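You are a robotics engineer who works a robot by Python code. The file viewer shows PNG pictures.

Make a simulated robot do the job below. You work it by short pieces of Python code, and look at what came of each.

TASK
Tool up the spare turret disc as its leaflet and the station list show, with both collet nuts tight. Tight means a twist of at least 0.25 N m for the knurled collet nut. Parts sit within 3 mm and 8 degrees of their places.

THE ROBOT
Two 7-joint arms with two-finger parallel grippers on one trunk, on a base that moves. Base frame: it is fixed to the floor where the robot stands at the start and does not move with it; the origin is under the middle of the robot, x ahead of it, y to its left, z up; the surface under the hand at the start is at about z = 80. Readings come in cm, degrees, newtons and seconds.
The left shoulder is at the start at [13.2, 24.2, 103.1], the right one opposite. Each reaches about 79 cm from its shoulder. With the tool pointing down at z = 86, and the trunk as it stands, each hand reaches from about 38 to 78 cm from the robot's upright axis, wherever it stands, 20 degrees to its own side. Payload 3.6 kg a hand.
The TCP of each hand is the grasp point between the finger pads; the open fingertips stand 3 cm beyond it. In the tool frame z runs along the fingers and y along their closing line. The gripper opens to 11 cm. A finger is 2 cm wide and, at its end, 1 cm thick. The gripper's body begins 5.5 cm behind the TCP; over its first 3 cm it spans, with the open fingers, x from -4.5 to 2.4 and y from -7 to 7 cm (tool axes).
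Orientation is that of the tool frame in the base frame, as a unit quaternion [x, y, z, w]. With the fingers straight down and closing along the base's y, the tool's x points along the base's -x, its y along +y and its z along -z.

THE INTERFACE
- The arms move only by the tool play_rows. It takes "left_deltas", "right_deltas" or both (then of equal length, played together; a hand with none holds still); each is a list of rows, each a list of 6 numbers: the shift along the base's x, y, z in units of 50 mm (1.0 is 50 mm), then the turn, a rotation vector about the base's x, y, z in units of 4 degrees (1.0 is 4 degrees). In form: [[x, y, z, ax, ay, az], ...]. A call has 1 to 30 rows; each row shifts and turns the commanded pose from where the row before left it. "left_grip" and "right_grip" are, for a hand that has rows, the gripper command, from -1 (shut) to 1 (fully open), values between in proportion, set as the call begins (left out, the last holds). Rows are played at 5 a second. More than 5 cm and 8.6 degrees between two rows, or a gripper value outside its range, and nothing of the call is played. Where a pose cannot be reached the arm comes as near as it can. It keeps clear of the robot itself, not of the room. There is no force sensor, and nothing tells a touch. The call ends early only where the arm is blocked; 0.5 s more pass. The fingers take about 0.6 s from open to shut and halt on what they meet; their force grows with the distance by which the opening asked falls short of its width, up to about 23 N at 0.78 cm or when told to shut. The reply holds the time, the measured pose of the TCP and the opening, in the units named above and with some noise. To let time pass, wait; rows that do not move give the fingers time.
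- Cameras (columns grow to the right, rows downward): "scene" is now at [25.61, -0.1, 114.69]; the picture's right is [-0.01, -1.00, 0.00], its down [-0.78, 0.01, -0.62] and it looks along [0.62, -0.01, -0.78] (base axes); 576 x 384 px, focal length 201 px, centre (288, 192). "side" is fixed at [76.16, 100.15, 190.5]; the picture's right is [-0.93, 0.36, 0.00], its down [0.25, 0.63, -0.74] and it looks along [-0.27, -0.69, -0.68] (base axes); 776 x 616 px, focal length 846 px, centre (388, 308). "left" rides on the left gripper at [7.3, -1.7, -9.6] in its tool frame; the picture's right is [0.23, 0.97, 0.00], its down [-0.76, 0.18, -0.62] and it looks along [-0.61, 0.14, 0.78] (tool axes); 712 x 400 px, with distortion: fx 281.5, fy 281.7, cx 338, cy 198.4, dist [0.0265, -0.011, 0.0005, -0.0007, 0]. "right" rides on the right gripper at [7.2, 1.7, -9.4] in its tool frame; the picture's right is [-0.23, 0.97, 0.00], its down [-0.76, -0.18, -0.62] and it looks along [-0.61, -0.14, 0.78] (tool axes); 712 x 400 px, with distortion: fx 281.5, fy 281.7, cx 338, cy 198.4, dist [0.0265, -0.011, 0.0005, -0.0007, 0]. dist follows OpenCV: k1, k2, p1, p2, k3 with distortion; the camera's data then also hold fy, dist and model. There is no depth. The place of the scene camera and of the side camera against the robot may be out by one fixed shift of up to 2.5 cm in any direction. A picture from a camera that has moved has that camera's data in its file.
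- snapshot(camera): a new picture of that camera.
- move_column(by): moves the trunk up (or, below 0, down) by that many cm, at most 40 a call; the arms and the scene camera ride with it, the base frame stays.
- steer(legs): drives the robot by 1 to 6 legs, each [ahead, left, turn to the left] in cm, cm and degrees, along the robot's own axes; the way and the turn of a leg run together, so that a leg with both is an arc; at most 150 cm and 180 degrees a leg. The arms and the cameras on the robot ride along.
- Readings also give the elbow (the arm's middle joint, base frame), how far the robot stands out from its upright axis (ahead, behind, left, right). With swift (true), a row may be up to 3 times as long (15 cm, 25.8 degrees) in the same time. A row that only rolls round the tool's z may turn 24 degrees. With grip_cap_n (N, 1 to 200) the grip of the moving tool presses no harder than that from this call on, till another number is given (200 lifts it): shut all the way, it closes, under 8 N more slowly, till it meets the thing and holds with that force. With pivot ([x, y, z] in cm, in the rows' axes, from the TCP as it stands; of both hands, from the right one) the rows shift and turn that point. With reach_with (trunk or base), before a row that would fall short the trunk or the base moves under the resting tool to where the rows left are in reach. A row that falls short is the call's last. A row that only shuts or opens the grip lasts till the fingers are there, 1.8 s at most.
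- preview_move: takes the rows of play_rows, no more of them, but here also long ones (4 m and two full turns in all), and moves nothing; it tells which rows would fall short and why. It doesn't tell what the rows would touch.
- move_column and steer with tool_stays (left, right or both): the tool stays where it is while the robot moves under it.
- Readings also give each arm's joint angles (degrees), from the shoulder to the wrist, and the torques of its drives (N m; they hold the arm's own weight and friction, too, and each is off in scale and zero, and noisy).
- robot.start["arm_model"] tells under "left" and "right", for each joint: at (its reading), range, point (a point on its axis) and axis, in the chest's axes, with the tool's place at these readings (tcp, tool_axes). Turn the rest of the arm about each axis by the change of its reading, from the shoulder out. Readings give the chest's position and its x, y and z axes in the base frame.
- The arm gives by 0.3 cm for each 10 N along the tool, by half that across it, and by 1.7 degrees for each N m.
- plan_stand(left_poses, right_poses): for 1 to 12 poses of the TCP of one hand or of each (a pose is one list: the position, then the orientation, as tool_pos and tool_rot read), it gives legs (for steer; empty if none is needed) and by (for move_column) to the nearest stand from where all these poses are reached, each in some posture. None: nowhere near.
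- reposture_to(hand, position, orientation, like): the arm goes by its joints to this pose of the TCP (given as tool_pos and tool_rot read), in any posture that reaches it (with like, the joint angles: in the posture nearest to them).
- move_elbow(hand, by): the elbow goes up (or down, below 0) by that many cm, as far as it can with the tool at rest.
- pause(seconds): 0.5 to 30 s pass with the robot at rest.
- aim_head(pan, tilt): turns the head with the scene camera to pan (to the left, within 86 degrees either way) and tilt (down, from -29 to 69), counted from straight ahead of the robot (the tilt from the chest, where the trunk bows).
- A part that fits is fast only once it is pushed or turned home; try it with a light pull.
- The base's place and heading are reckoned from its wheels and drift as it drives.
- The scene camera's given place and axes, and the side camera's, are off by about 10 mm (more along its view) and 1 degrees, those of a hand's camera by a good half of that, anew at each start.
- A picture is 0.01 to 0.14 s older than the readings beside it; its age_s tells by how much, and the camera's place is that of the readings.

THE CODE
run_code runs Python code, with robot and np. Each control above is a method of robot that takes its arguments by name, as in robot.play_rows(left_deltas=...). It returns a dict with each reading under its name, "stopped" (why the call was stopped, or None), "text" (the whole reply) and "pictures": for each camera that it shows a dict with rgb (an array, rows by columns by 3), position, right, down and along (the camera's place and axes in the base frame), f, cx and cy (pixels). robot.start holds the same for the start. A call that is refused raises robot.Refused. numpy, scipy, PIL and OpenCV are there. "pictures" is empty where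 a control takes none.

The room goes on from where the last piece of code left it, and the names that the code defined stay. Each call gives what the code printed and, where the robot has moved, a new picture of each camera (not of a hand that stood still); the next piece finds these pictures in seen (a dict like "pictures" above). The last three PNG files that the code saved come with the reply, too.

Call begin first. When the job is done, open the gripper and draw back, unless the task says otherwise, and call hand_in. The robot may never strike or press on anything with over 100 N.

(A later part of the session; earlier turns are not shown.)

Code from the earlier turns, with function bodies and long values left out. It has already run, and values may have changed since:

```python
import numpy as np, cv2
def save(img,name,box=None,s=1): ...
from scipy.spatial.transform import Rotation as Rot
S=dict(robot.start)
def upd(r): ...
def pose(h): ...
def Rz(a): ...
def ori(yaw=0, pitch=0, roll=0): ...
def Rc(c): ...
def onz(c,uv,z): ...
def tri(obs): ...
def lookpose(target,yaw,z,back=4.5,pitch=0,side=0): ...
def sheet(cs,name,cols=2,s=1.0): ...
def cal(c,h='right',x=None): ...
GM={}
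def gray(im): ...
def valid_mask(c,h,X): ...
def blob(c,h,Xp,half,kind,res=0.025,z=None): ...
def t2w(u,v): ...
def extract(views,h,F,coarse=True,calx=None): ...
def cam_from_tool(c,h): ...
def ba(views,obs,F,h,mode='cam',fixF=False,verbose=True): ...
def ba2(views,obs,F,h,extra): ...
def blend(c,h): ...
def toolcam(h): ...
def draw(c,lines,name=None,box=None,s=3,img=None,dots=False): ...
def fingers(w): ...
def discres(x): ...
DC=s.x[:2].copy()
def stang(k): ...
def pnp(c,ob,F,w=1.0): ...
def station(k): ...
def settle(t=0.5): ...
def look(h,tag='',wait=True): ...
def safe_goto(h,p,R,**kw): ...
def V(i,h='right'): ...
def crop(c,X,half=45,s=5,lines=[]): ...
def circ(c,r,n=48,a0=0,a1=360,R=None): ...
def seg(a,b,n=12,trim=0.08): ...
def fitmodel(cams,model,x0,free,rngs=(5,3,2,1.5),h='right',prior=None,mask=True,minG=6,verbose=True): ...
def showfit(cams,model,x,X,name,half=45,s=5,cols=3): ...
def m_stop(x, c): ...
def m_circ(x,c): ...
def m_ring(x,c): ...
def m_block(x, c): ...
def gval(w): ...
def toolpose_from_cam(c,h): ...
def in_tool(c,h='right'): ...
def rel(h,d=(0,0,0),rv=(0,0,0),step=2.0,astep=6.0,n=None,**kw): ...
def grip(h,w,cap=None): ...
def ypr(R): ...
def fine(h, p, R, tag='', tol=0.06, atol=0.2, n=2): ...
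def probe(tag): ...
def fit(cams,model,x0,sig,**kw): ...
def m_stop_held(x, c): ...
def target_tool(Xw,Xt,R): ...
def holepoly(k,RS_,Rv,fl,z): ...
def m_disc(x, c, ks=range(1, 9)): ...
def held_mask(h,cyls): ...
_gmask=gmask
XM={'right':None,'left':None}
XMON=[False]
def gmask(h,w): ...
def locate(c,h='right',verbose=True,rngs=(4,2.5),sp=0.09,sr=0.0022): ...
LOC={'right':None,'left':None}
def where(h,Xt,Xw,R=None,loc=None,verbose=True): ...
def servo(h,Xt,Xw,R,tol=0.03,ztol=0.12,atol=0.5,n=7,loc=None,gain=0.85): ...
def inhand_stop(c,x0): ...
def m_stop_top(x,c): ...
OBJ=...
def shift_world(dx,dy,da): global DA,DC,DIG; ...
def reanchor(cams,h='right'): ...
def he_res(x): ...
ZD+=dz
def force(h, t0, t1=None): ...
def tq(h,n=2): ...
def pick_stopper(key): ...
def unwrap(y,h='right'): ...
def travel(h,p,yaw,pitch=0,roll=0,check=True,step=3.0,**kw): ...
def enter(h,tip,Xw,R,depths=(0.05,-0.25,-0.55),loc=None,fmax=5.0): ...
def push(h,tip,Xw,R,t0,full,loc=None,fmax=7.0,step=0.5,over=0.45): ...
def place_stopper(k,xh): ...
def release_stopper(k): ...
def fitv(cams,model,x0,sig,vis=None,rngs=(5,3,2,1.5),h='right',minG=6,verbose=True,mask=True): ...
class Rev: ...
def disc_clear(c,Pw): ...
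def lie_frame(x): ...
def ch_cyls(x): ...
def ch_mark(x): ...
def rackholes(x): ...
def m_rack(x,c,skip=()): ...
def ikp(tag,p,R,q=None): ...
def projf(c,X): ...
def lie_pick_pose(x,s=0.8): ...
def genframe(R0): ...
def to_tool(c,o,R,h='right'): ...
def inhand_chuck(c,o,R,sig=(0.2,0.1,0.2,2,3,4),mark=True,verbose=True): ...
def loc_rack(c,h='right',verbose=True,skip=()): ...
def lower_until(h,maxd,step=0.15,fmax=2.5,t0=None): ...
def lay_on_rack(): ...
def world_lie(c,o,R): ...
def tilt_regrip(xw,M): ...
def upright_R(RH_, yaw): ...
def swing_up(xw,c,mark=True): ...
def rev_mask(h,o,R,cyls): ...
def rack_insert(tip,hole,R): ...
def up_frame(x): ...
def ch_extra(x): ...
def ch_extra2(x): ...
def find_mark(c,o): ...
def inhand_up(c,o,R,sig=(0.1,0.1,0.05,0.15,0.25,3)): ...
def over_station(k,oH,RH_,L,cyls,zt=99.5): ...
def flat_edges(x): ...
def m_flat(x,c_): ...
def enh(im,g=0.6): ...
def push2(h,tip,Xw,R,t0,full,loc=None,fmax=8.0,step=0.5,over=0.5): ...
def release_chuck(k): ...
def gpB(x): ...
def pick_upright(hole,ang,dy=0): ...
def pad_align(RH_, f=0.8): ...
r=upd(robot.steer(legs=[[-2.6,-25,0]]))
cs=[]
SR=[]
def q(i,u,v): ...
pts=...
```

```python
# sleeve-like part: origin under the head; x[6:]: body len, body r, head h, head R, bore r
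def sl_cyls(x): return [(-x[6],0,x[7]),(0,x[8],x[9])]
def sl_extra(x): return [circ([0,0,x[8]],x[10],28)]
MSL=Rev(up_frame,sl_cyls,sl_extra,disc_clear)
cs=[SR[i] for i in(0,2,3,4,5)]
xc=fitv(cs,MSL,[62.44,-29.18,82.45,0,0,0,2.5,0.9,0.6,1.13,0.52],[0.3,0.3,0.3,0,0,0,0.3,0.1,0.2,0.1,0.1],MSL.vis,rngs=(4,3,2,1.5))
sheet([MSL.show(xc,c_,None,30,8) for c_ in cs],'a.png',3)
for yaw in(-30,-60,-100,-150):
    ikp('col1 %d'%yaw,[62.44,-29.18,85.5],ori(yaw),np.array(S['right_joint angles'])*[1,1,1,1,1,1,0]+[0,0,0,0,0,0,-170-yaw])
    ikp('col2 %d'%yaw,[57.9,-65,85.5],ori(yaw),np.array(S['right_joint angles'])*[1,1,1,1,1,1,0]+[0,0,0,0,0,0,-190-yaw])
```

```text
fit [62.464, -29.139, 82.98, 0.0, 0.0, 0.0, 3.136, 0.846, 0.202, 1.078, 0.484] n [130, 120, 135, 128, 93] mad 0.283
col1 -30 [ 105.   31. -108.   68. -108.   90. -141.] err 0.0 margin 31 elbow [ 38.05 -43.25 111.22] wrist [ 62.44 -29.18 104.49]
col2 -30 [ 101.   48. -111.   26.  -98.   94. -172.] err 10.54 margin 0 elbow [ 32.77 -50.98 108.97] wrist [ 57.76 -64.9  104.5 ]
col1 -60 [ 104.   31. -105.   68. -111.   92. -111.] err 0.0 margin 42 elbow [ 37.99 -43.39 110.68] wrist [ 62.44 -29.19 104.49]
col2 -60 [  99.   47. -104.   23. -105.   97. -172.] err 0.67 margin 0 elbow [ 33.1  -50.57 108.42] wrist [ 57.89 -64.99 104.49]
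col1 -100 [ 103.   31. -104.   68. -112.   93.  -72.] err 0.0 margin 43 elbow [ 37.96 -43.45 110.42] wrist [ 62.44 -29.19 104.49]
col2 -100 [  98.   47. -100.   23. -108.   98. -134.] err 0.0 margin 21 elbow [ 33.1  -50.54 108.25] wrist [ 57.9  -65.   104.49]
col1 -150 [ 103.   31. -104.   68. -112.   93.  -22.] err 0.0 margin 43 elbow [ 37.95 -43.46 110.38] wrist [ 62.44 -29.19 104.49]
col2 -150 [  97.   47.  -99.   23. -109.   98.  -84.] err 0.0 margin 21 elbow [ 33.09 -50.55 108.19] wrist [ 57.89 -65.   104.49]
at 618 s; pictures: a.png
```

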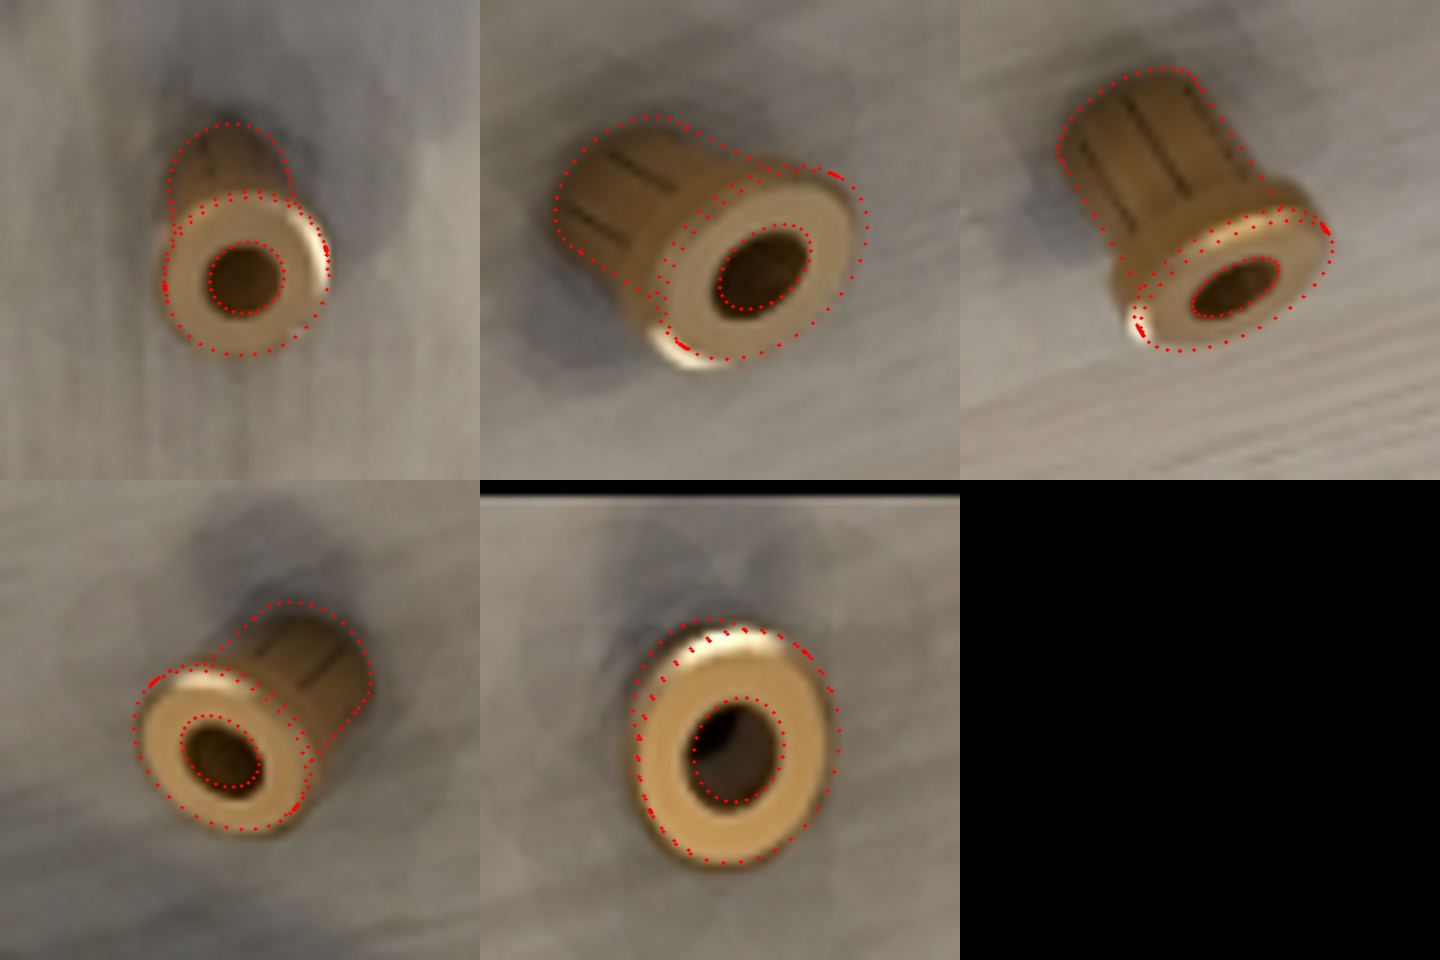

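```python
OBJ['col2']=np.array([57.87,-65.0,83.1,0])
TAKEN=set(); ONDISC={3:[(1.42,1.6)],6:[(1.42,1.6)],8:[(1.42,1.6)],1:[(1.55,2.1),(3.92,1.5)],4:[(1.55,2.1),(3.92,1.5)]}
def obstacles():
    O={}
    for k,r in dict(col1=1.15,col2=1.15,nut1=2.2,nut2=2.2,yel=1.5,grn=1.5,red=1.5,tap_t=0.4,ream_t=0.6,core_t=0.65,stub_t=0.45,spot_t=0.45,b1=2.75,b2=2.75,b3=2.75).items():
        if k not in TAKEN: O[k]=(OBJ[k][0],OBJ[k][1],80,OBJ[k][2]+0.1,r)
    for k,L in ONDISC.items():
        for i,(hh,r) in enumerate(L): O['st%d_%d'%(k,i)]=(*station(k)[:2],ZD,ZD+hh,r)
    return O
def obst_points(skip=()):
    out={}
    for k,(x,y,z0,z1,r) in obstacles().items():
        if any(k.startswith(s_) for s_ in skip): continue
        out[k]=np.vstack([circ([x,y,z],rr,24) for z in np.arange(z1,z0,-0.5) for rr in(r,r/2)])
    g=np.mgrid[-13.5:13.5:0.3,-13.5:13.5:0.3].reshape(2,-1).T; a=np.radians([stang(k) for k in range(1,9)]); m=(g@np.array([np.cos(a),np.sin(a)])).max(1)
    out['disc']=np.vstack([np.c_[g[m<12.45]+DC,np.full((m<12.45).sum(),ZD)]]+[np.c_[g[(m<12.45)&(m>12.0)]+DC,np.full(((m<12.45)&(m>12.0)).sum(),z)] for z in(86,85,84,83)])
    out['hub']=np.vstack([circ([*DC,ZD+0.7],r) for r in(4.2,3,2,1)])
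    u=(OBJ['spot_b'][:3]-OBJ['tap_b'][:3])/4; n_=np.array([u[1],-u[0],0])/np.linalg.norm(u[:2])
    out['toolrack']=np.array([OBJ['tap_b'][:3]+u*s_+n_*t for s_ in np.arange(-0.55,4.56,0.1) for t in np.arange(-1.8,1.81,0.45)])
    out['list']=np.array([[76+0.28*(z-89.6)+0.14*(y+23.8),y,z] for y in np.arange(-62,-23,1.0) for z in np.arange(89,114,1.0)])
    out['leaflet']=np.array([[68.0+0.65*(z-81.5)+0.16*(y+7.4),y,z] for y in np.arange(-11,34,1.0) for z in np.arange(81,108,1.0)])
    return out
def clearance(p,R,w,skip=(),top=4):
    B={'body':((-4.5,-7.1,-13),(2.5,7.1,-5.5)),'cam':((5,-1.2,-14),(11,5,-7.0)),'wrist':((-5.5,-5.5,-25),(5.5,5.5,-13))}
    for sg,nm in((1,'+'),(-1,'-')):
        for t,z0,z1,n2 in((1.0,1,3,'tip'),(1.75,-5.5,1.05,'fing')):
            ys=sorted([sg*w/2,sg*(w/2+t)]); B[n2+nm]=((-1.05,ys[0],z0),(1.05,ys[1],z1))
    res=[]
    for k,Pp in obst_points(skip).items():
        Q=R.inv().apply(Pp-np.array(p))
        d,nm=min((np.linalg.norm(np.maximum(np.maximum(np.array(lo)-Q,Q-np.array(hi)),0),axis=1).min(),nm) for nm,(lo,hi) in B.items())
        res.append((round(float(d),2),k,nm))
    return sorted(res)[:top]
for yaw in(-50,-100,-140,-230): print(yaw,clearance([62.45,-29.15,85.55],ori(yaw),3.6,('col1',)))
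for yaw in(-100,-130,-160,-190,-230): print(yaw,clearance([57.87,-65,85.55],ori(yaw),3.6,('col2',)))
def co_cyls(x): return [(-x[6],0,x[7]),(0,x[8]-0.15,x[9])]
def co_extra(x): return [circ([0,0,x[8]],x[10],28)]
MCO=Rev(up_frame,co_cyls,co_extra,disc_clear)
travel('right',[62.45,-29.15,97],-230,grip=gval(3.6))
cs=[]
for z in(92,89):
    cs.append(fine('right',[62.45,-29.15,z],ori(-230),n=1))
xc=fitv(cs+[SR[2],SR[3],SR[4],SR[0]],MCO,[62.45,-29.15,82.5,0,0,0,2.55,0.86,0.65,1.15,0.485],[0.3,0.3,0.1,0,0,0,0.1,0.05,0.03,0.05,0.05],MCO.vis,rngs=(3,2,1.5))
sheet([MCO.show(xc,c_,None,30,8) for c_ in cs+[SR[2],SR[3],SR[4],SR[0]]],'a.png',3)
```

```text
-50 [(1.2, 'st4_1', 'cam'), (3.22, 'tap_t', 'body'), (3.57, 'st4_0', 'cam'), (4.79, 'toolrack', 'fing-')]
-100 [(2.32, 'st4_1', 'body'), (2.69, 'st4_0', 'body'), (3.23, 'disc', 'fing-'), (5.7, 'st3_0', 'body')]
-140 [(1.22, 'st4_1', 'body'), (2.17, 'st4_0', 'body'), (2.34, 'list', 'cam'), (2.92, 'disc', 'fing-')]
-230 [(3.82, 'st4_1', 'body'), (3.83, 'st4_0', 'body'), (3.94, 'tap_t', 'body'), (4.04, 'disc', 'body')]
-100 [(1.75, 'toolrack', 'tip-'), (4.13, 'spot_t', 'fing-'), (4.79, 'stub_t', 'cam'), (4.95, 'core_t', 'cam')]
-130 [(0.52, 'toolrack', 'tip-'), (2.62, 'spot_t', 'fing-'), (2.89, 'list', 'cam'), (5.43, 'stub_t', 'body')]
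-160 [(0.4, 'toolrack', 'tip-'), (2.59, 'spot_t', 'fing-'), (2.72, 'list', 'cam'), (4.46, 'stub_t', 'body')]
-190 [(0.43, 'toolrack', 'tip-'), (2.7, 'spot_t', 'fing-'), (4.19, 'stub_t', 'body'), (4.47, 'list', 'cam')]
-230 [(1.99, 'toolrack', 'tip-'), (4.44, 'spot_t', 'body'), (5.42, 'stub_t', 'body'), (5.94, 'list', 'body')]
right t 619.4 pos [ 62.07 -29.39  97.13] ypr [129.8  -0.4  -0.3] w 3.57 J [112.9, 33.5, -97.2, 70.5, -117.8, 110.8, 51.1] stop None
fine [ 62.49 -29.17  92.12] [130.07  -0.09   0.17] err [-0.04  0.02 -0.12] [ 0.18 -0.07 -0.07]
fine [ 62.35 -29.11  88.91] [130.19   0.27  -0.01] err [ 0.1  -0.04  0.09] [-0.21 -0.16 -0.19]
fit [62.432, -29.13, 82.972, 0.0, 0.0, 0.0, 3.043, 0.863, 0.302, 1.065, 0.494] n [119, 91, 118, 134, 123, 128] mad 0.408
at 623 s; pictures: scene, right, side, a.png
```

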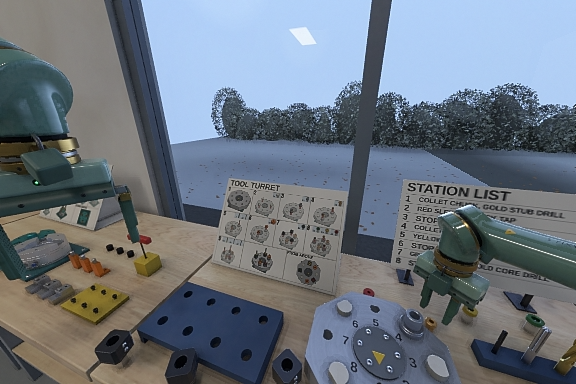

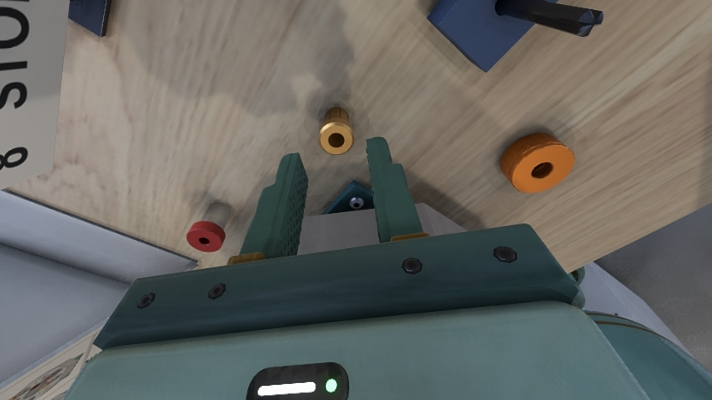

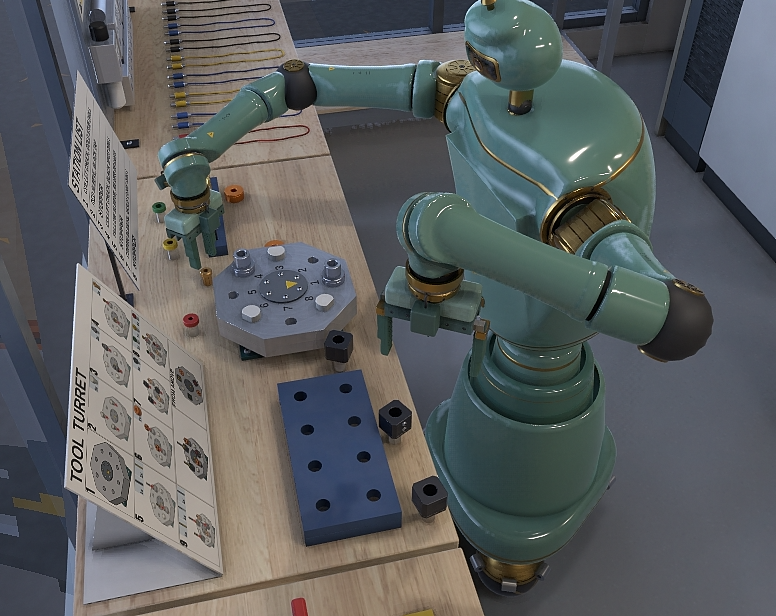

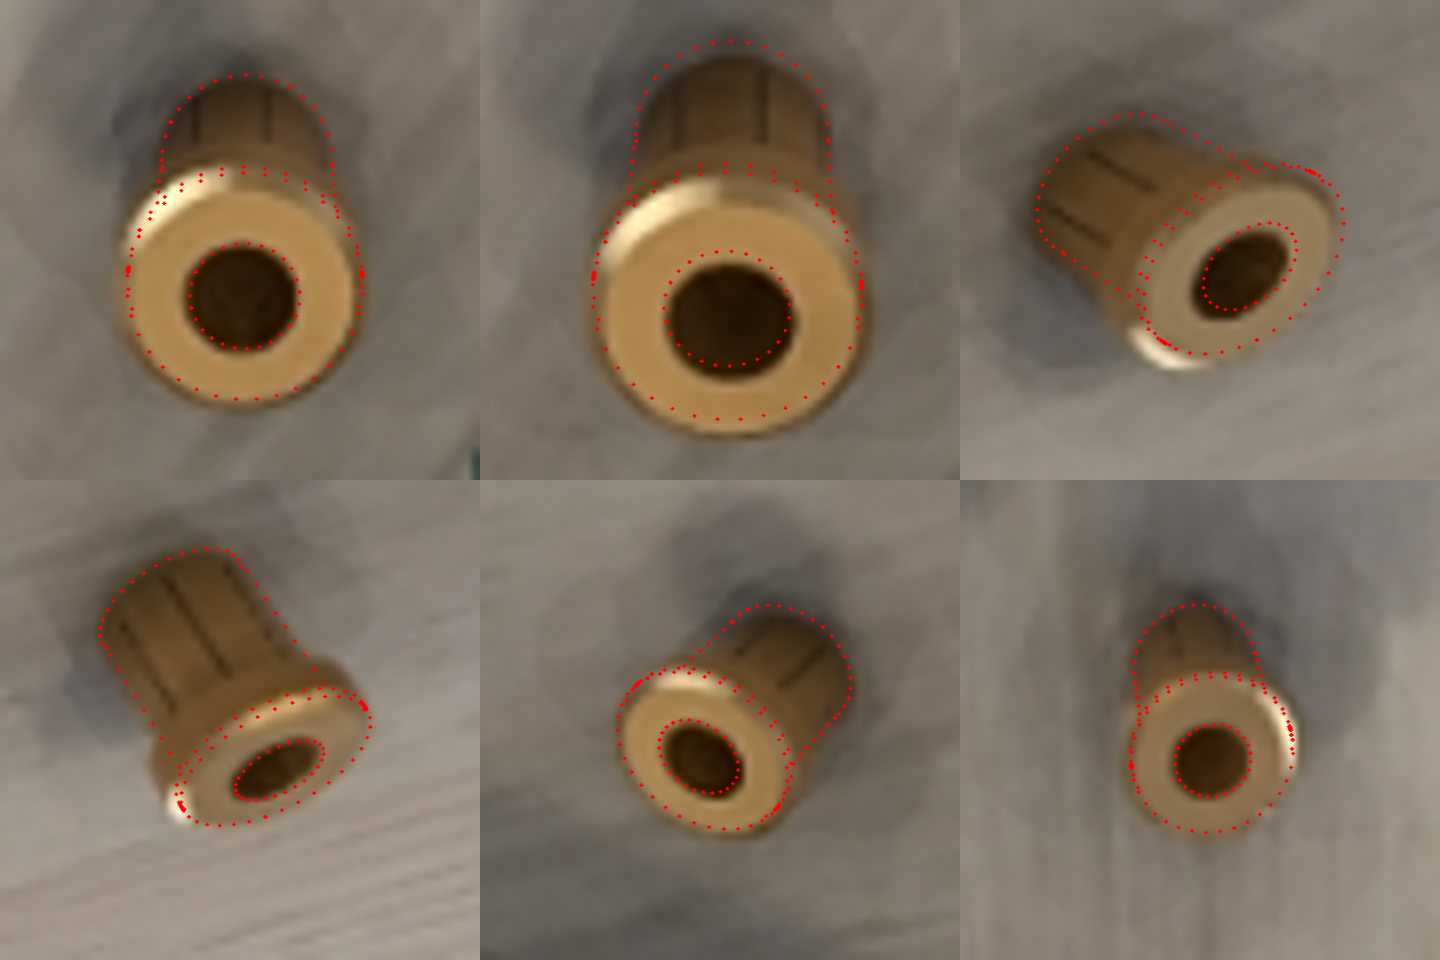

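```python
def far_arc(c,o,R,z,r,half=100,n=20,near=False):
    e=(np.array(c['position'])-o)@R; a=np.degrees(np.arctan2(e[1],e[0]))+(0 if near else 180)
    return circ([0,0,z],r,n,a-half,a+half)
class Sleeve:
    # origin at top face centre; x[6:]: total length, body r, head R, bore r, chamfer, head h
    def __init__(s,frame): s.frame=frame; s.rev=Rev(frame,lambda x:[(-x[6],-x[11],x[7]),(-x[11],-x[10],x[8])],None,disc_clear)
    def __call__(s,x,c):
        o,R=s.frame(x); e=(np.array(c['position'])-o)@R
        L=[circ([0,0,0],x[9],40),far_arc(c,o,R,-x[10],x[8],85,24),far_arc(c,o,R,-x[6],x[7],80,16,True)]
        d=np.hypot(e[0],e[1]); a=np.arctan2(e[1],e[0]); b=np.arccos(min(x[7]/d,0.999))
        for sg in(1,-1):
            q_=x[7]*np.array([np.cos(a+sg*b),np.sin(a+sg*b)]); L.append(seg([*q_,-x[6]],[*q_,-x[11]],10))
        return [l@R.T+o for l in L]
    def vis(s,x,c,Pw): return s.rev.vis(x,c,Pw)
    show=Rev.show
MS=Sleeve(up_frame)
allc=cs+[SR[2],SR[3],SR[4],SR[0],SR[5]]
xt_=fitv(allc,m_circ,[62.45,-29.15,83.1,0.49],[0.3,0.3,0.3,0.1],rngs=(3,2,1.5))
xs=[fitv([c_],MS,[*xt_[:3],0,0,0,3.1,0.86,1.15,0.49,0.15,0.7],[0.3,0.3,0,0,0,0,0.3,0.05,0.05,0.05],MS.vis,rngs=(3,2,1.5)) for c_ in allc[:6]]
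sheet([MS.show(x_,c_,None,30,8) for x_,c_ in zip(xs,allc)],'a.png',3)
```

```text
fit [62.409, -29.104, 83.268, 0.503] n [48, 47, 28, 48, 48, 48, 48] mad 0.426
fit [62.449, -29.082, 83.268, 0.0, 0.0, 0.0, 3.275, 0.892, 1.037, 0.509, 0.15, 0.7] n [87] mad 0.076
fit [62.348, -29.03, 83.268, 0.0, 0.0, 0.0, 3.303, 0.882, 1.04, 0.51, 0.15, 0.7] n [90] mad 0.084
fit [62.483, -29.253, 83.268, 0.0, 0.0, 0.0, 3.278, 0.905, 1.153, 0.507, 0.15, 0.7] n [92] mad 0.071
fit [62.386, -29.189, 83.268, 0.0, 0.0, 0.0, 3.305, 0.879, 1.133, 0.496, 0.15, 0.7] n [91] mad 0.089
fit [62.35, -29.136, 83.268, 0.0, 0.0, 0.0, 3.303, 0.884, 1.035, 0.506, 0.15, 0.7] n [93] mad 0.093
fit [62.388, -29.145, 83.268, 0.0, 0.0, 0.0, 3.164, 0.924, 1.176, 0.495, 0.15, 0.7] n [84] mad 0.079
at 623 s; pictures: a.png
```

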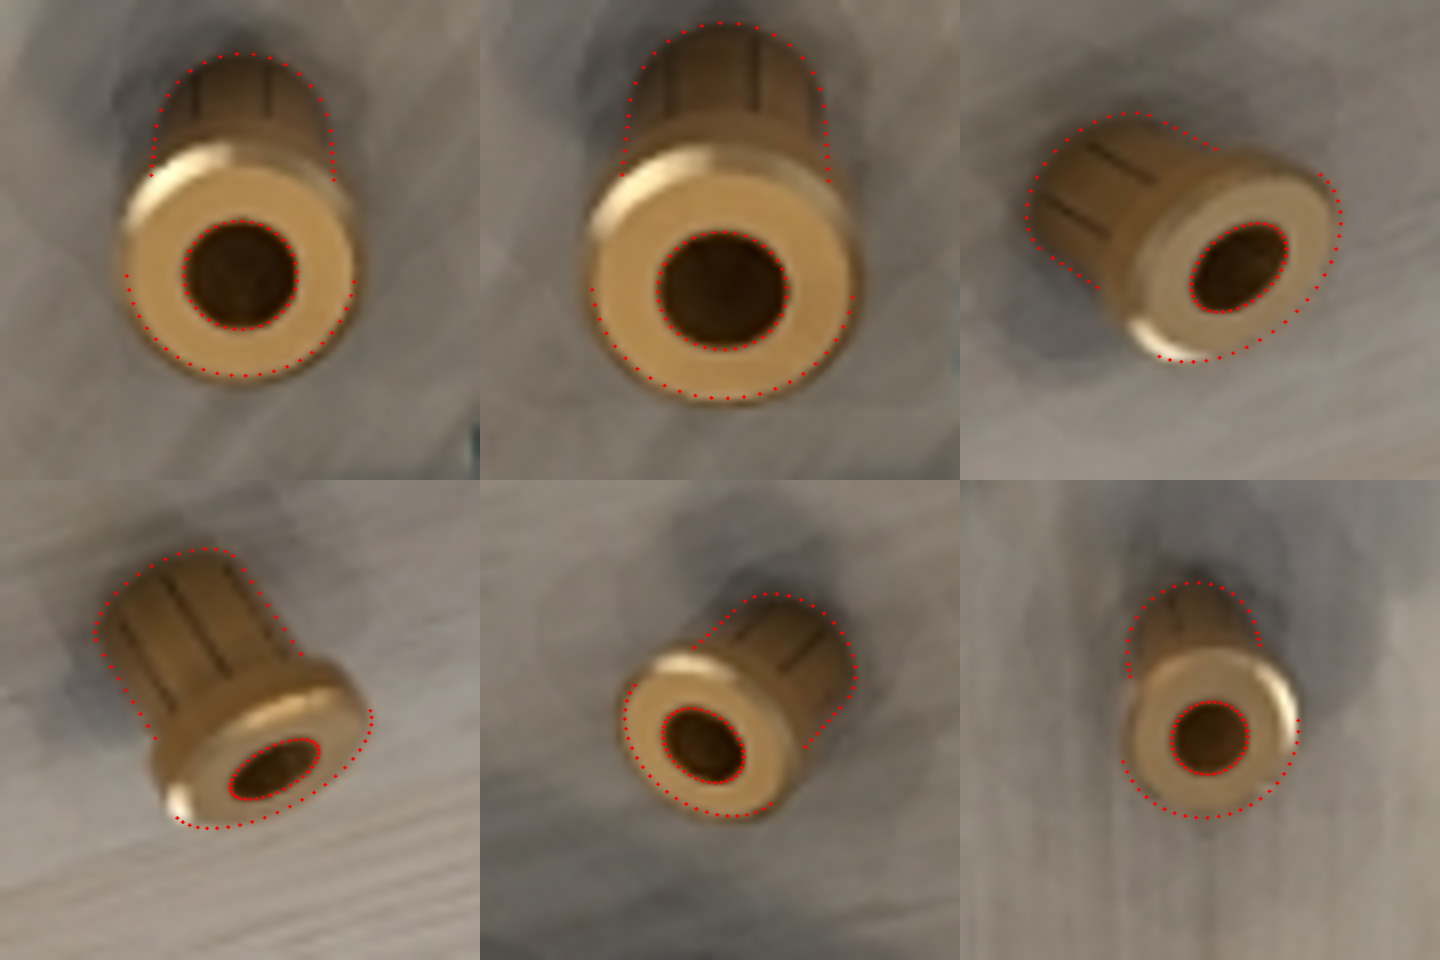

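```python
class Sleeve2(Sleeve):
    def __call__(s,x,c):
        L=Sleeve.__call__(s,x,c); return [L[0]]+L[2:]
COL=[3.3,0.885,1.16,0.505,0.15,0.7]
def pick_sleeve(key,yaw,D,depth,w,cap=12,cls=Sleeve2,hover=True,zs=(92,89)):
    M=cls(up_frame); x=np.r_[OBJ[key][:3],0,0,0,D]; R=ori(yaw); zt=x[2]-depth+3
    print(clearance([x[0],x[1],zt],R,w,(key,)))
    if hover:
        if not travel('right',[x[0],x[1],99],yaw,grip=gval(w)): return
        c=fine('right',[x[0],x[1],zt+6],R,n=1); x=fitv([c],M,x,[0.5,0.5],M.vis,rngs=(7,5,3,1.5),verbose=False); print(x[:3])
    else: c=look('right')
    for dz in(3,1.3,0):
        pe,Re=toolpose_from_cam(c,'right'); rv=np.degrees((R*Re.inv()).as_rotvec())
        rel('right',np.r_[x[:2],zt+dz]-pe,rv if (dz>1 and np.linalg.norm(rv)>0.25) else (0,0,0),step=0.7)
        c=look('right'); x=fitv([c],M,x,[0.3,0.3],M.vis,rngs=(3,2,1.5),verbose=False)
    oH,RH_=to_tool(c,x[:3],np.eye(3)); print('in tool',oH,RH_[:,2],'world',x[:3])
    if abs(oH[1])>0.07 or abs(oH[0])>0.2:
        Re=toolpose_from_cam(c,'right')[1]; rel('right',Re.apply([oH[0],oH[1],0])*0.9)
        c=look('right'); x=fitv([c],M,x,[0.3,0.3],M.vis,rngs=(3,2,1.5),verbose=False); oH,RH_=to_tool(c,x[:3],np.eye(3)); print('in tool',oH)
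    im0=M.show(x,c,None,45,7)
    if abs(oH[1])>0.15: save(im0,'a.png'); print('off centre'); return
    print('w',grip('right',0,cap=cap))
    rel('right',[0,0,1.0],step=0.5); c=look('right')
    oH,RH_,im1=inhand_sleeve(c,oH,pad_align(RH_),D,cls)
    sheet([im0,im1],'a.png'); TAKEN.add(key)
    return oH,RH_
def inhand_sleeve(c,o,R,D,cls=Sleeve2,sig=(0.15,0.15,0.03,0.6,0.6)):
    # rotate so that the part's x,y follow the tool's
    u=R[:,2]; xa=np.array([1.,0,0])-u*u[0]; xa/=np.linalg.norm(xa); R=np.c_[xa,np.cross(u,xa),u]
    M=cls(genframe(R)); M.rev.occl=None; ct=in_tool(c)
    x=fitv([ct],M,np.r_[o,0,0,0,D],sig,M.vis,rngs=(3,2,1.5),verbose=False); print('in hand',x[:3],'turned',x[3:5])
    return (*M.frame(x),M.show(x,ct,None,45,7))
OBJ['col1'][:3]=[62.41,-29.1,83.27]; OBJ['col2'][2]=83.27
oH,RH_=pick_sleeve('col1',-230,COL,0.62,3.6,hover=False)
```

```text
[(3.75, 'st4_1', 'body'), (3.83, 'st4_0', 'body'), (4.04, 'tap_t', 'body'), (4.11, 'disc', 'body')]
in tool [-0.05 -0.02  2.4 ] [-0.  0. -1.] world [ 62.43 -29.09  83.27]
w 2.19
in hand [-0.05 -0.03  2.38] turned [0.35 0.05]
at 630 s; pictures: scene, right, side, a.png
```

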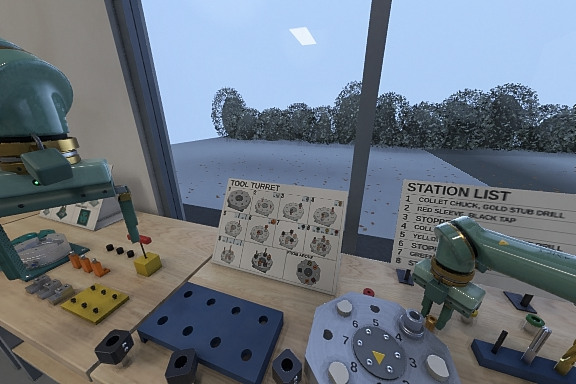

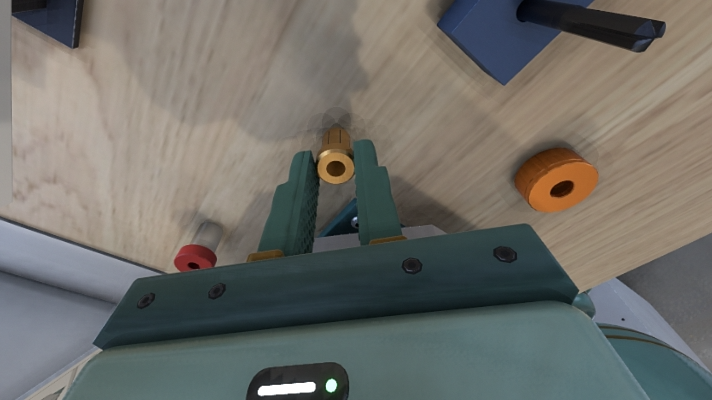

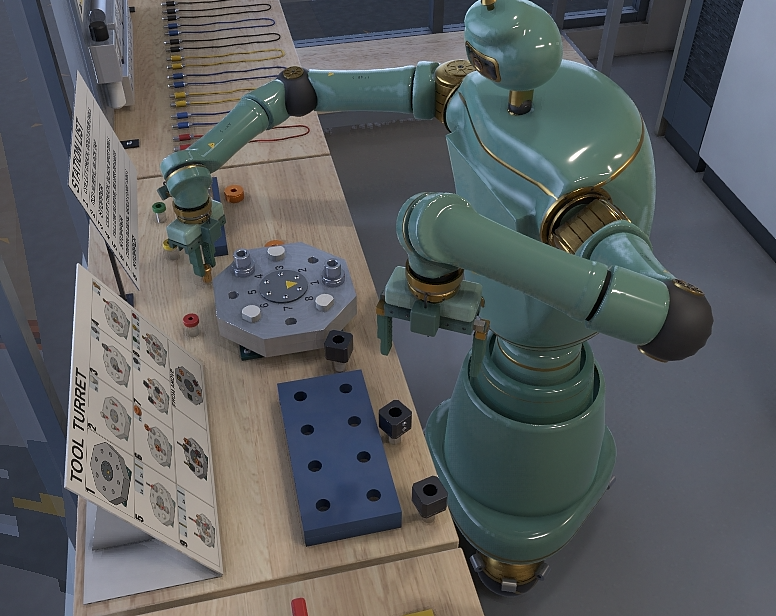

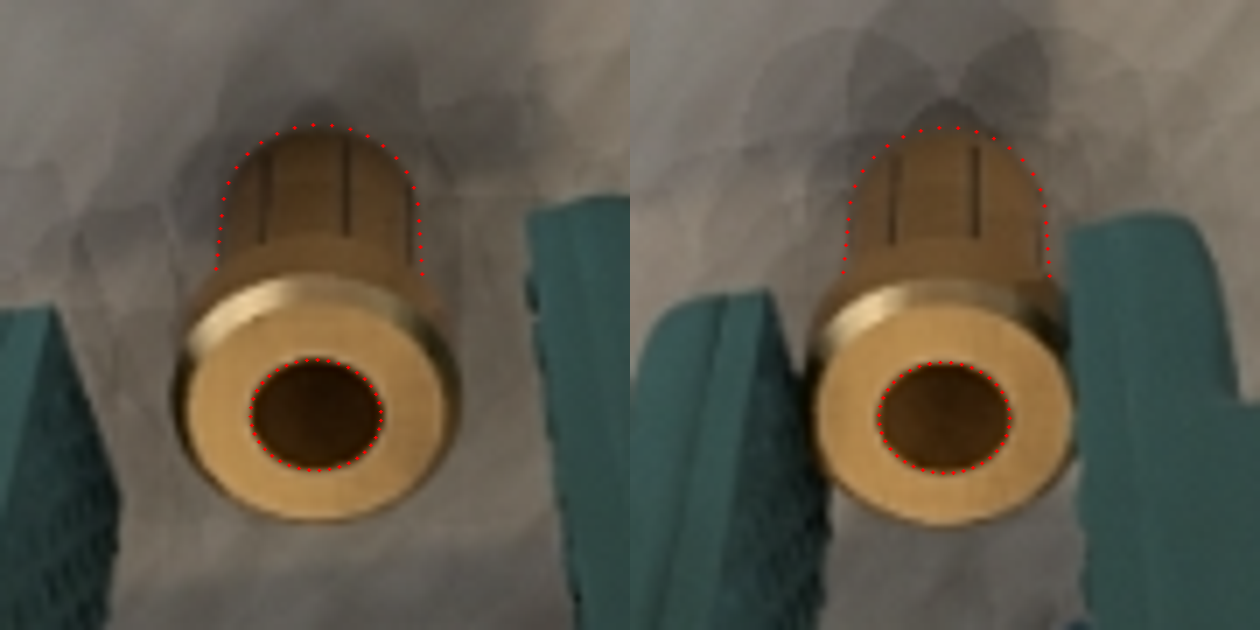

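```python
def vertical_R(RH_,yaw):
    R=ori(yaw); u=R.apply(RH_[:,2]); ax=np.cross(u,[0,0,1.]); return Rot.from_rotvec(ax)*R
def fit_bore(c,X0,model,dims,sig=(0.15,0.15,0.0)):
    XMON[0]=True
    try: x=fitv([c],model,np.r_[X0,dims],sig,rngs=(3,2,1.5))
    finally: XMON[0]=False
    return x
def over_bore(X0,model,dims,oH,RH_,L,cyls,yaw,zt,hv=4.0):
    R=vertical_R(RH_,yaw); tip=oH-RH_[:,2]*L; y_,p_,r_=ypr(R)
    XM['right']=rev_mask('right',oH,RH_,cyls)
    pp=target_tool(X0,tip,R); pp[2]=zt
    p0=pose('right')[0]; rel('right',[0,0,zt-p0[2]],step=1.5)
    if not travel('right',pp,y_,p_,r_,step=2.5): return None
    e,rv=where('right',tip,X0+[0,0,hv],R); rel('right',e,rv if np.linalg.norm(rv)>0.3 else (0,0,0),step=1.0)
    e,rv=where('right',tip,X0+[0,0,hv],R); c=LOC['right']; x=fit_bore(c,X0,model,dims); print('bore offset',x[:3]-X0)
    im0=crop(c,X0,45,7,[(l,(255,0,0)) for l in model(x,c)]); Xb=x[:3]
    rel('right',e+(Xb-X0)+[0,0,1.2-hv],step=1.0)
    servo2('right',tip,Xb,R)
    c=LOC['right']; sheet([im0,crop(c,Xb,45,7,[(l,(255,0,0)) for l in model(x,c)])],'a.png')
    return tip,R,Xb
def servo2(h,tip,Xw,R,hs=(0.75,0.5,0.3),tol=0.035,loc=None):
    # correct sideways while sinking, so that the joints are moving
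    e,rv=where(h,tip,Xw,R,loc)
    for hh in hs:
        rot=np.linalg.norm(rv)>0.45 and hh==hs[0]
        d=e*[0.9,0.9,1]+[0,0,hh]
        if rot: d=d-np.cross(np.radians(rv*0.9),toolpose_from_cam(LOC[h],h)[1].apply(tip))
        rel(h,d,rv*0.9 if rot else (0,0,0),step=0.4); e,rv=where(h,tip,Xw,R,loc)
    for i in range(4):
        if np.linalg.norm(e[:2])<tol: break
        rel(h,e*[0.75,0.75,0]+[0,0,0.1 if e[2]>-0.3 else -0.1]); e,rv=where(h,tip,Xw,R,loc)
    return e
COLC=[(-3.3,-0.7,0.885),(-0.7,0,1.16)]
tip,R,Xb=over_bore(station(4)+[0,0,3.9],m_ring,[1.48,0.93],oH,RH_,3.3,COLC,-230,103)
```

```text
right t 634.4 pos [ 56.26 -21.61 103.12] ypr [130.1   0.    0.3] w 2.19 J [119.3, 30.8, -94.1, 84.2, -116.3, 118.3, 63.9] stop None
  need [0.03, -0.079, -2.083] rot [0.03 0.09 0.01] tq [17.27, -0.53, 9.82, -1.41, -0.07, -0.03, -0.01]
  need [0.124, 0.173, 0.094] rot [ 0.09  0.07 -0.03] tq [17.9, -0.5, 9.97, -0.99, -0.01, -0.02, 0.03]
fit [56.171, -21.617, 91.325, 1.48, 0.93] n [63] mad 0.28
bore offset [0.05 0.03 0.  ]
  need [-0.024, -0.078, -1.211] rot [ 0.07  0.05 -0.01] tq [17.85, -0.78, 10.18, -0.81, -0.08, -0.03, 0.04]
  need [-0.158, -0.003, -0.795] rot [ 0.09  0.06 -0.02] tq [18.3, -0.25, 10.25, -0.68, -0.02, -0.01, -0.01]
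  need [0.08, -0.056, -0.417] rot [ 0.05  0.06 -0.02] tq [17.85, -0.94, 10.24, -0.46, -0.05, -0.01, 0.0]
  need [-0.067, 0.015, -0.27] rot [ 0.08  0.07 -0.04] tq [18.31, 0.84, 10.41, -0.43, -0.04, 0.08, 0.07]
  need [0.058, 0.055, -0.334] rot [ 0.07  0.05 -0.01] tq [17.48, -0.65, 10.28, -0.77, -0.04, -0.05, 0.02]
  need [0.059, 0.051, -0.33] rot [ 0.05  0.05 -0.03] tq [17.69, -0.6, 10.19, -0.78, -0.04, -0.04, 0.07]
  need [-0.003, -0.12, -0.218] rot [ 0.05  0.07 -0.02] tq [17.68, 0.28, 10.1, -0.85, -0.01, 0.01, 0.07]
  need [0.015, -0.008, -0.341] rot [ 0.05  0.04 -0.02] tq [17.59, -1.08, 10.18, -0.63, -0.02, -0.05, 0.01]
at 645 s; pictures: scene, right, side, a.png
```

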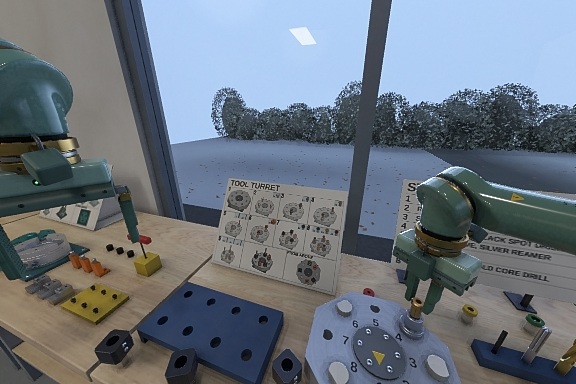

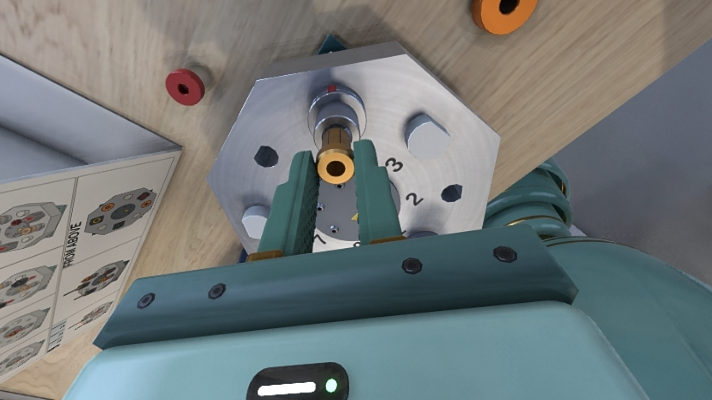

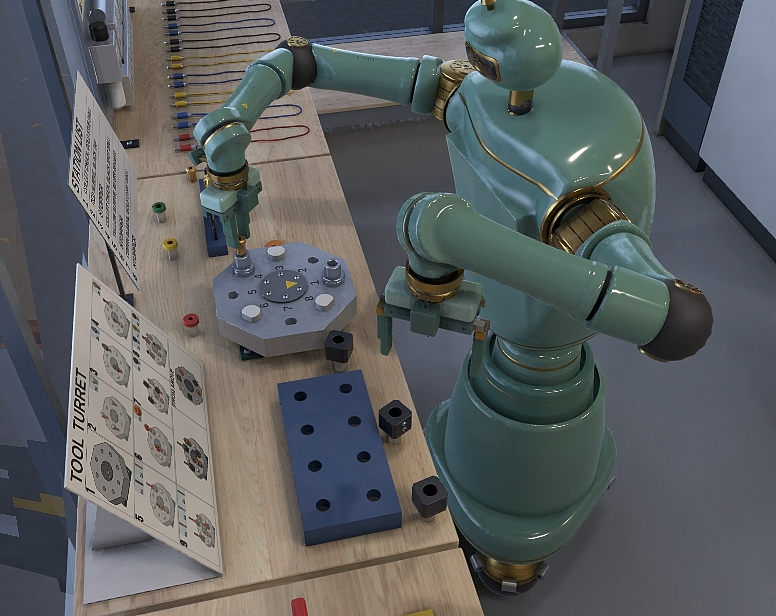

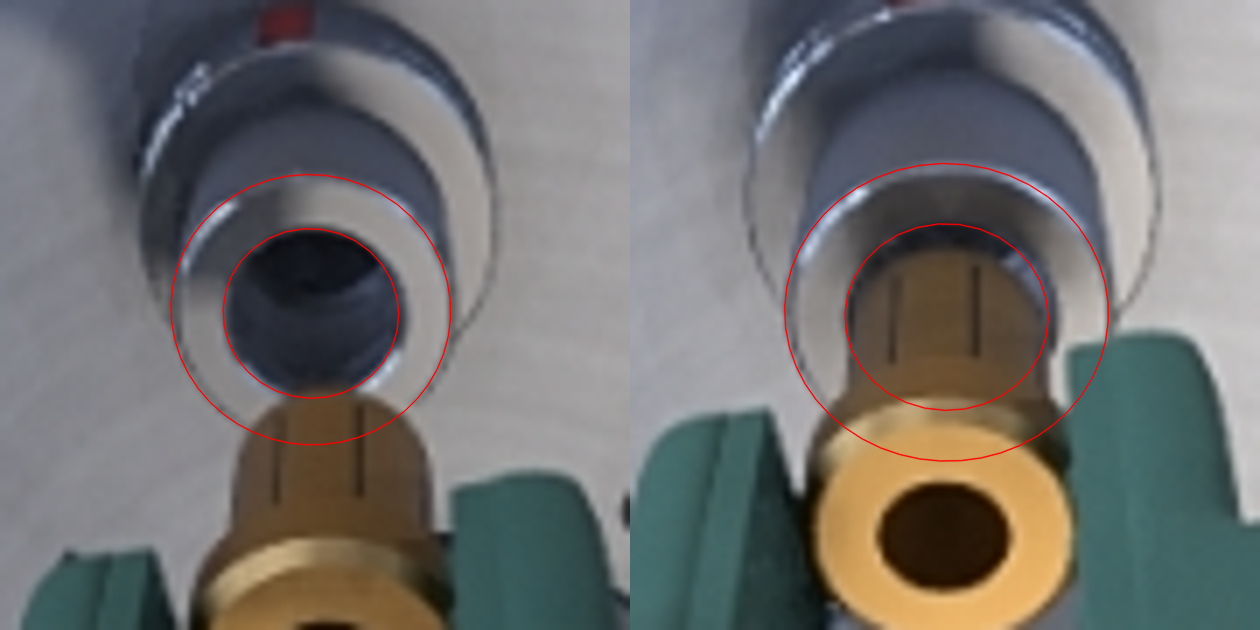

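```python
Xb=station(4)+[0.005,0.01,3.9]
ok,t0=enter('right',tip,Xb,R,depths=(0.1,-0.15,-0.45),fmax=4)
o2,R2,im=inhand_sleeve(LOC['right'],oH,RH_,COL,sig=(0.05,0.15,0.2,0,0)); save(im,'a.png')
```

```text
depth -0.08 lat [-0.062, -0.016] F [-0.8 -0.8  0.1] rot [-0.01  0.03 -0.03]
  depth 0.13 lat [-0.018, 0.033] F [ 0.6 -0.3 -0.6] rot [ 0.01  0.03 -0.07]
  depth 0.53 lat [0.027, -0.023] F [ 1.  -0.4  0.2] rot [ 0.07  0.11 -0.05]
in hand [-0.04 -0.03  2.35] turned [0. 0.]
at 650 s; pictures: scene, right, side, a.png
```

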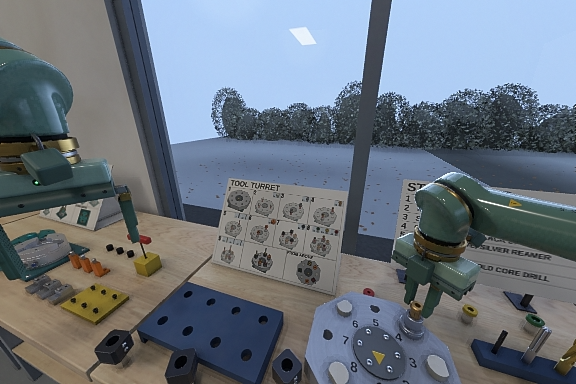

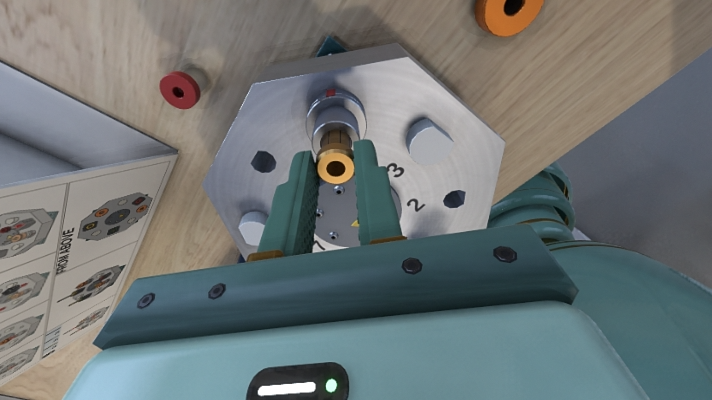

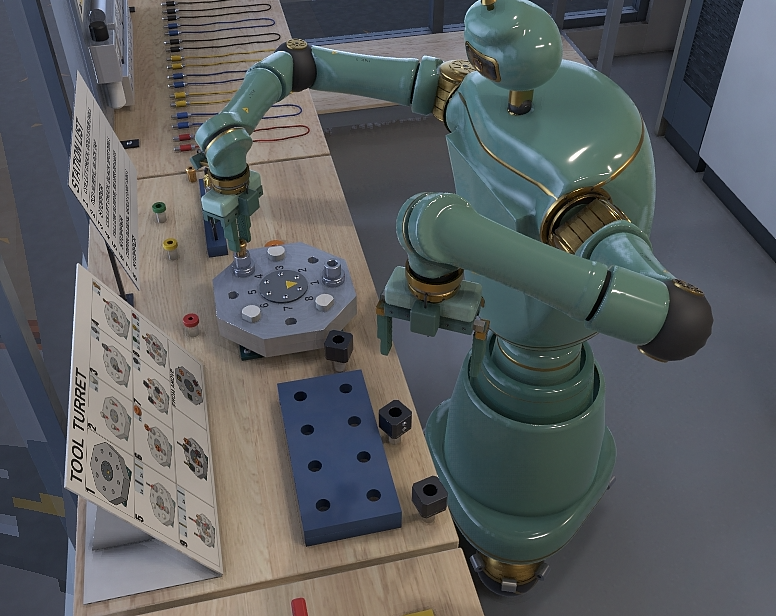

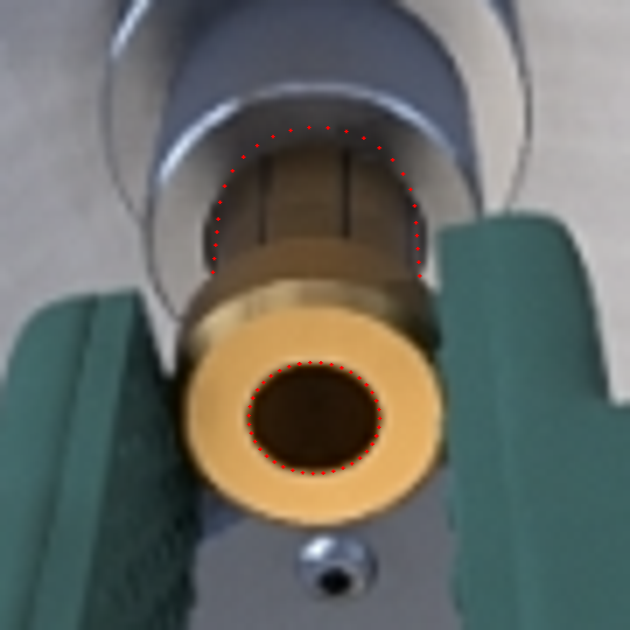

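```python
d,cmd=push2('right',tip,Xb,R,t0,2.55,step=0.5,fmax=6,over=0.5)
o2,R2,im=inhand_sleeve(LOC['right'],oH,RH_,COL,sig=(0.05,0.15,0.2,0,0))
def measure_top(k,z0,model,dims,yaws=()):
    cs=[locate(look('right'),verbose=False)]
    for yaw in yaws:
        p0=pose('right')[0]; travel('right',np.r_[station(k)[:2],p0[2]]+Rz(yaw).apply([-3,0,0]),yaw); cs.append(locate(look('right'),verbose=False))
    x=fitv(cs,model,np.r_[station(k)[:2],z0,dims],[0.2,0.2,0.5],rngs=(4,2,1.5)); print('top',x[:3]-station(k))
    sheet([crop(c_,x[:3],40,7,[(l,(255,0,0)) for l in model(x,c_)]) for c_ in cs],'a.png',3); return x
rel('right',[0,0,0.15]); grip('right',3.8); rel('right',[0,0,3.5],step=1); XM['right']=None
x=measure_top(4,ZD+4.6,m_circ,[0.505],(-150,)); OBJ['top4']=np.r_[x[:3],0]; ONDISC[4].append((x[2]-ZD,1.16))
```

```text
cmd 1.02 depth 1.01 lat [0.05, -0.005] F [ 1.3  0.8 -0.7] rot [ 0.03  0.11 -0.01]
  cmd 1.52 depth 1.53 lat [-0.024, -0.021] F [ 0.1  1.1 -0.9] rot [ 0.01 -0.02 -0.03]
  cmd 2.02 depth 1.99 lat [-0.034, -0.011] F [ 0.1  0.7 -1.8] rot [ 0.01 -0.06 -0.04]
  cmd 2.45 depth 2.28 lat [0.007, 0.037] F [ 2.8  1.6 -1.1] rot [ 0.05  0.1  -0.01]
  cmd 2.6 depth 2.4 lat [-0.026, 0.022] F [0.8 1.1 2.5] rot [-0.    0.13 -0.05]
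  cmd 2.75 depth 2.4 lat [-0.032, 0.024] F [2.5 1.1 5.8] rot [-0.01  0.25 -0.04]
  cmd 2.9 depth 2.42 lat [-0.017, 0.005] F [ 0.7 -1.6  8.4] rot [ 0.04  0.26 -0.03]
in hand [-0.02 -0.02  2.31] turned [0. 0.]
right t 667.5 pos [ 58.54 -20.24  97.76] ypr [-149.5    0.3    0.2] w 3.77 J [117.2, 26.3, -101.9, 78.8, -109.9, 106.1, -12.9] stop None
fit [56.152, -21.622, 92.22, 0.505] n [48, 48] mad 0.105
top [0.03 0.02 4.79]
at 668 s; pictures: scene, right, side, a.png
```

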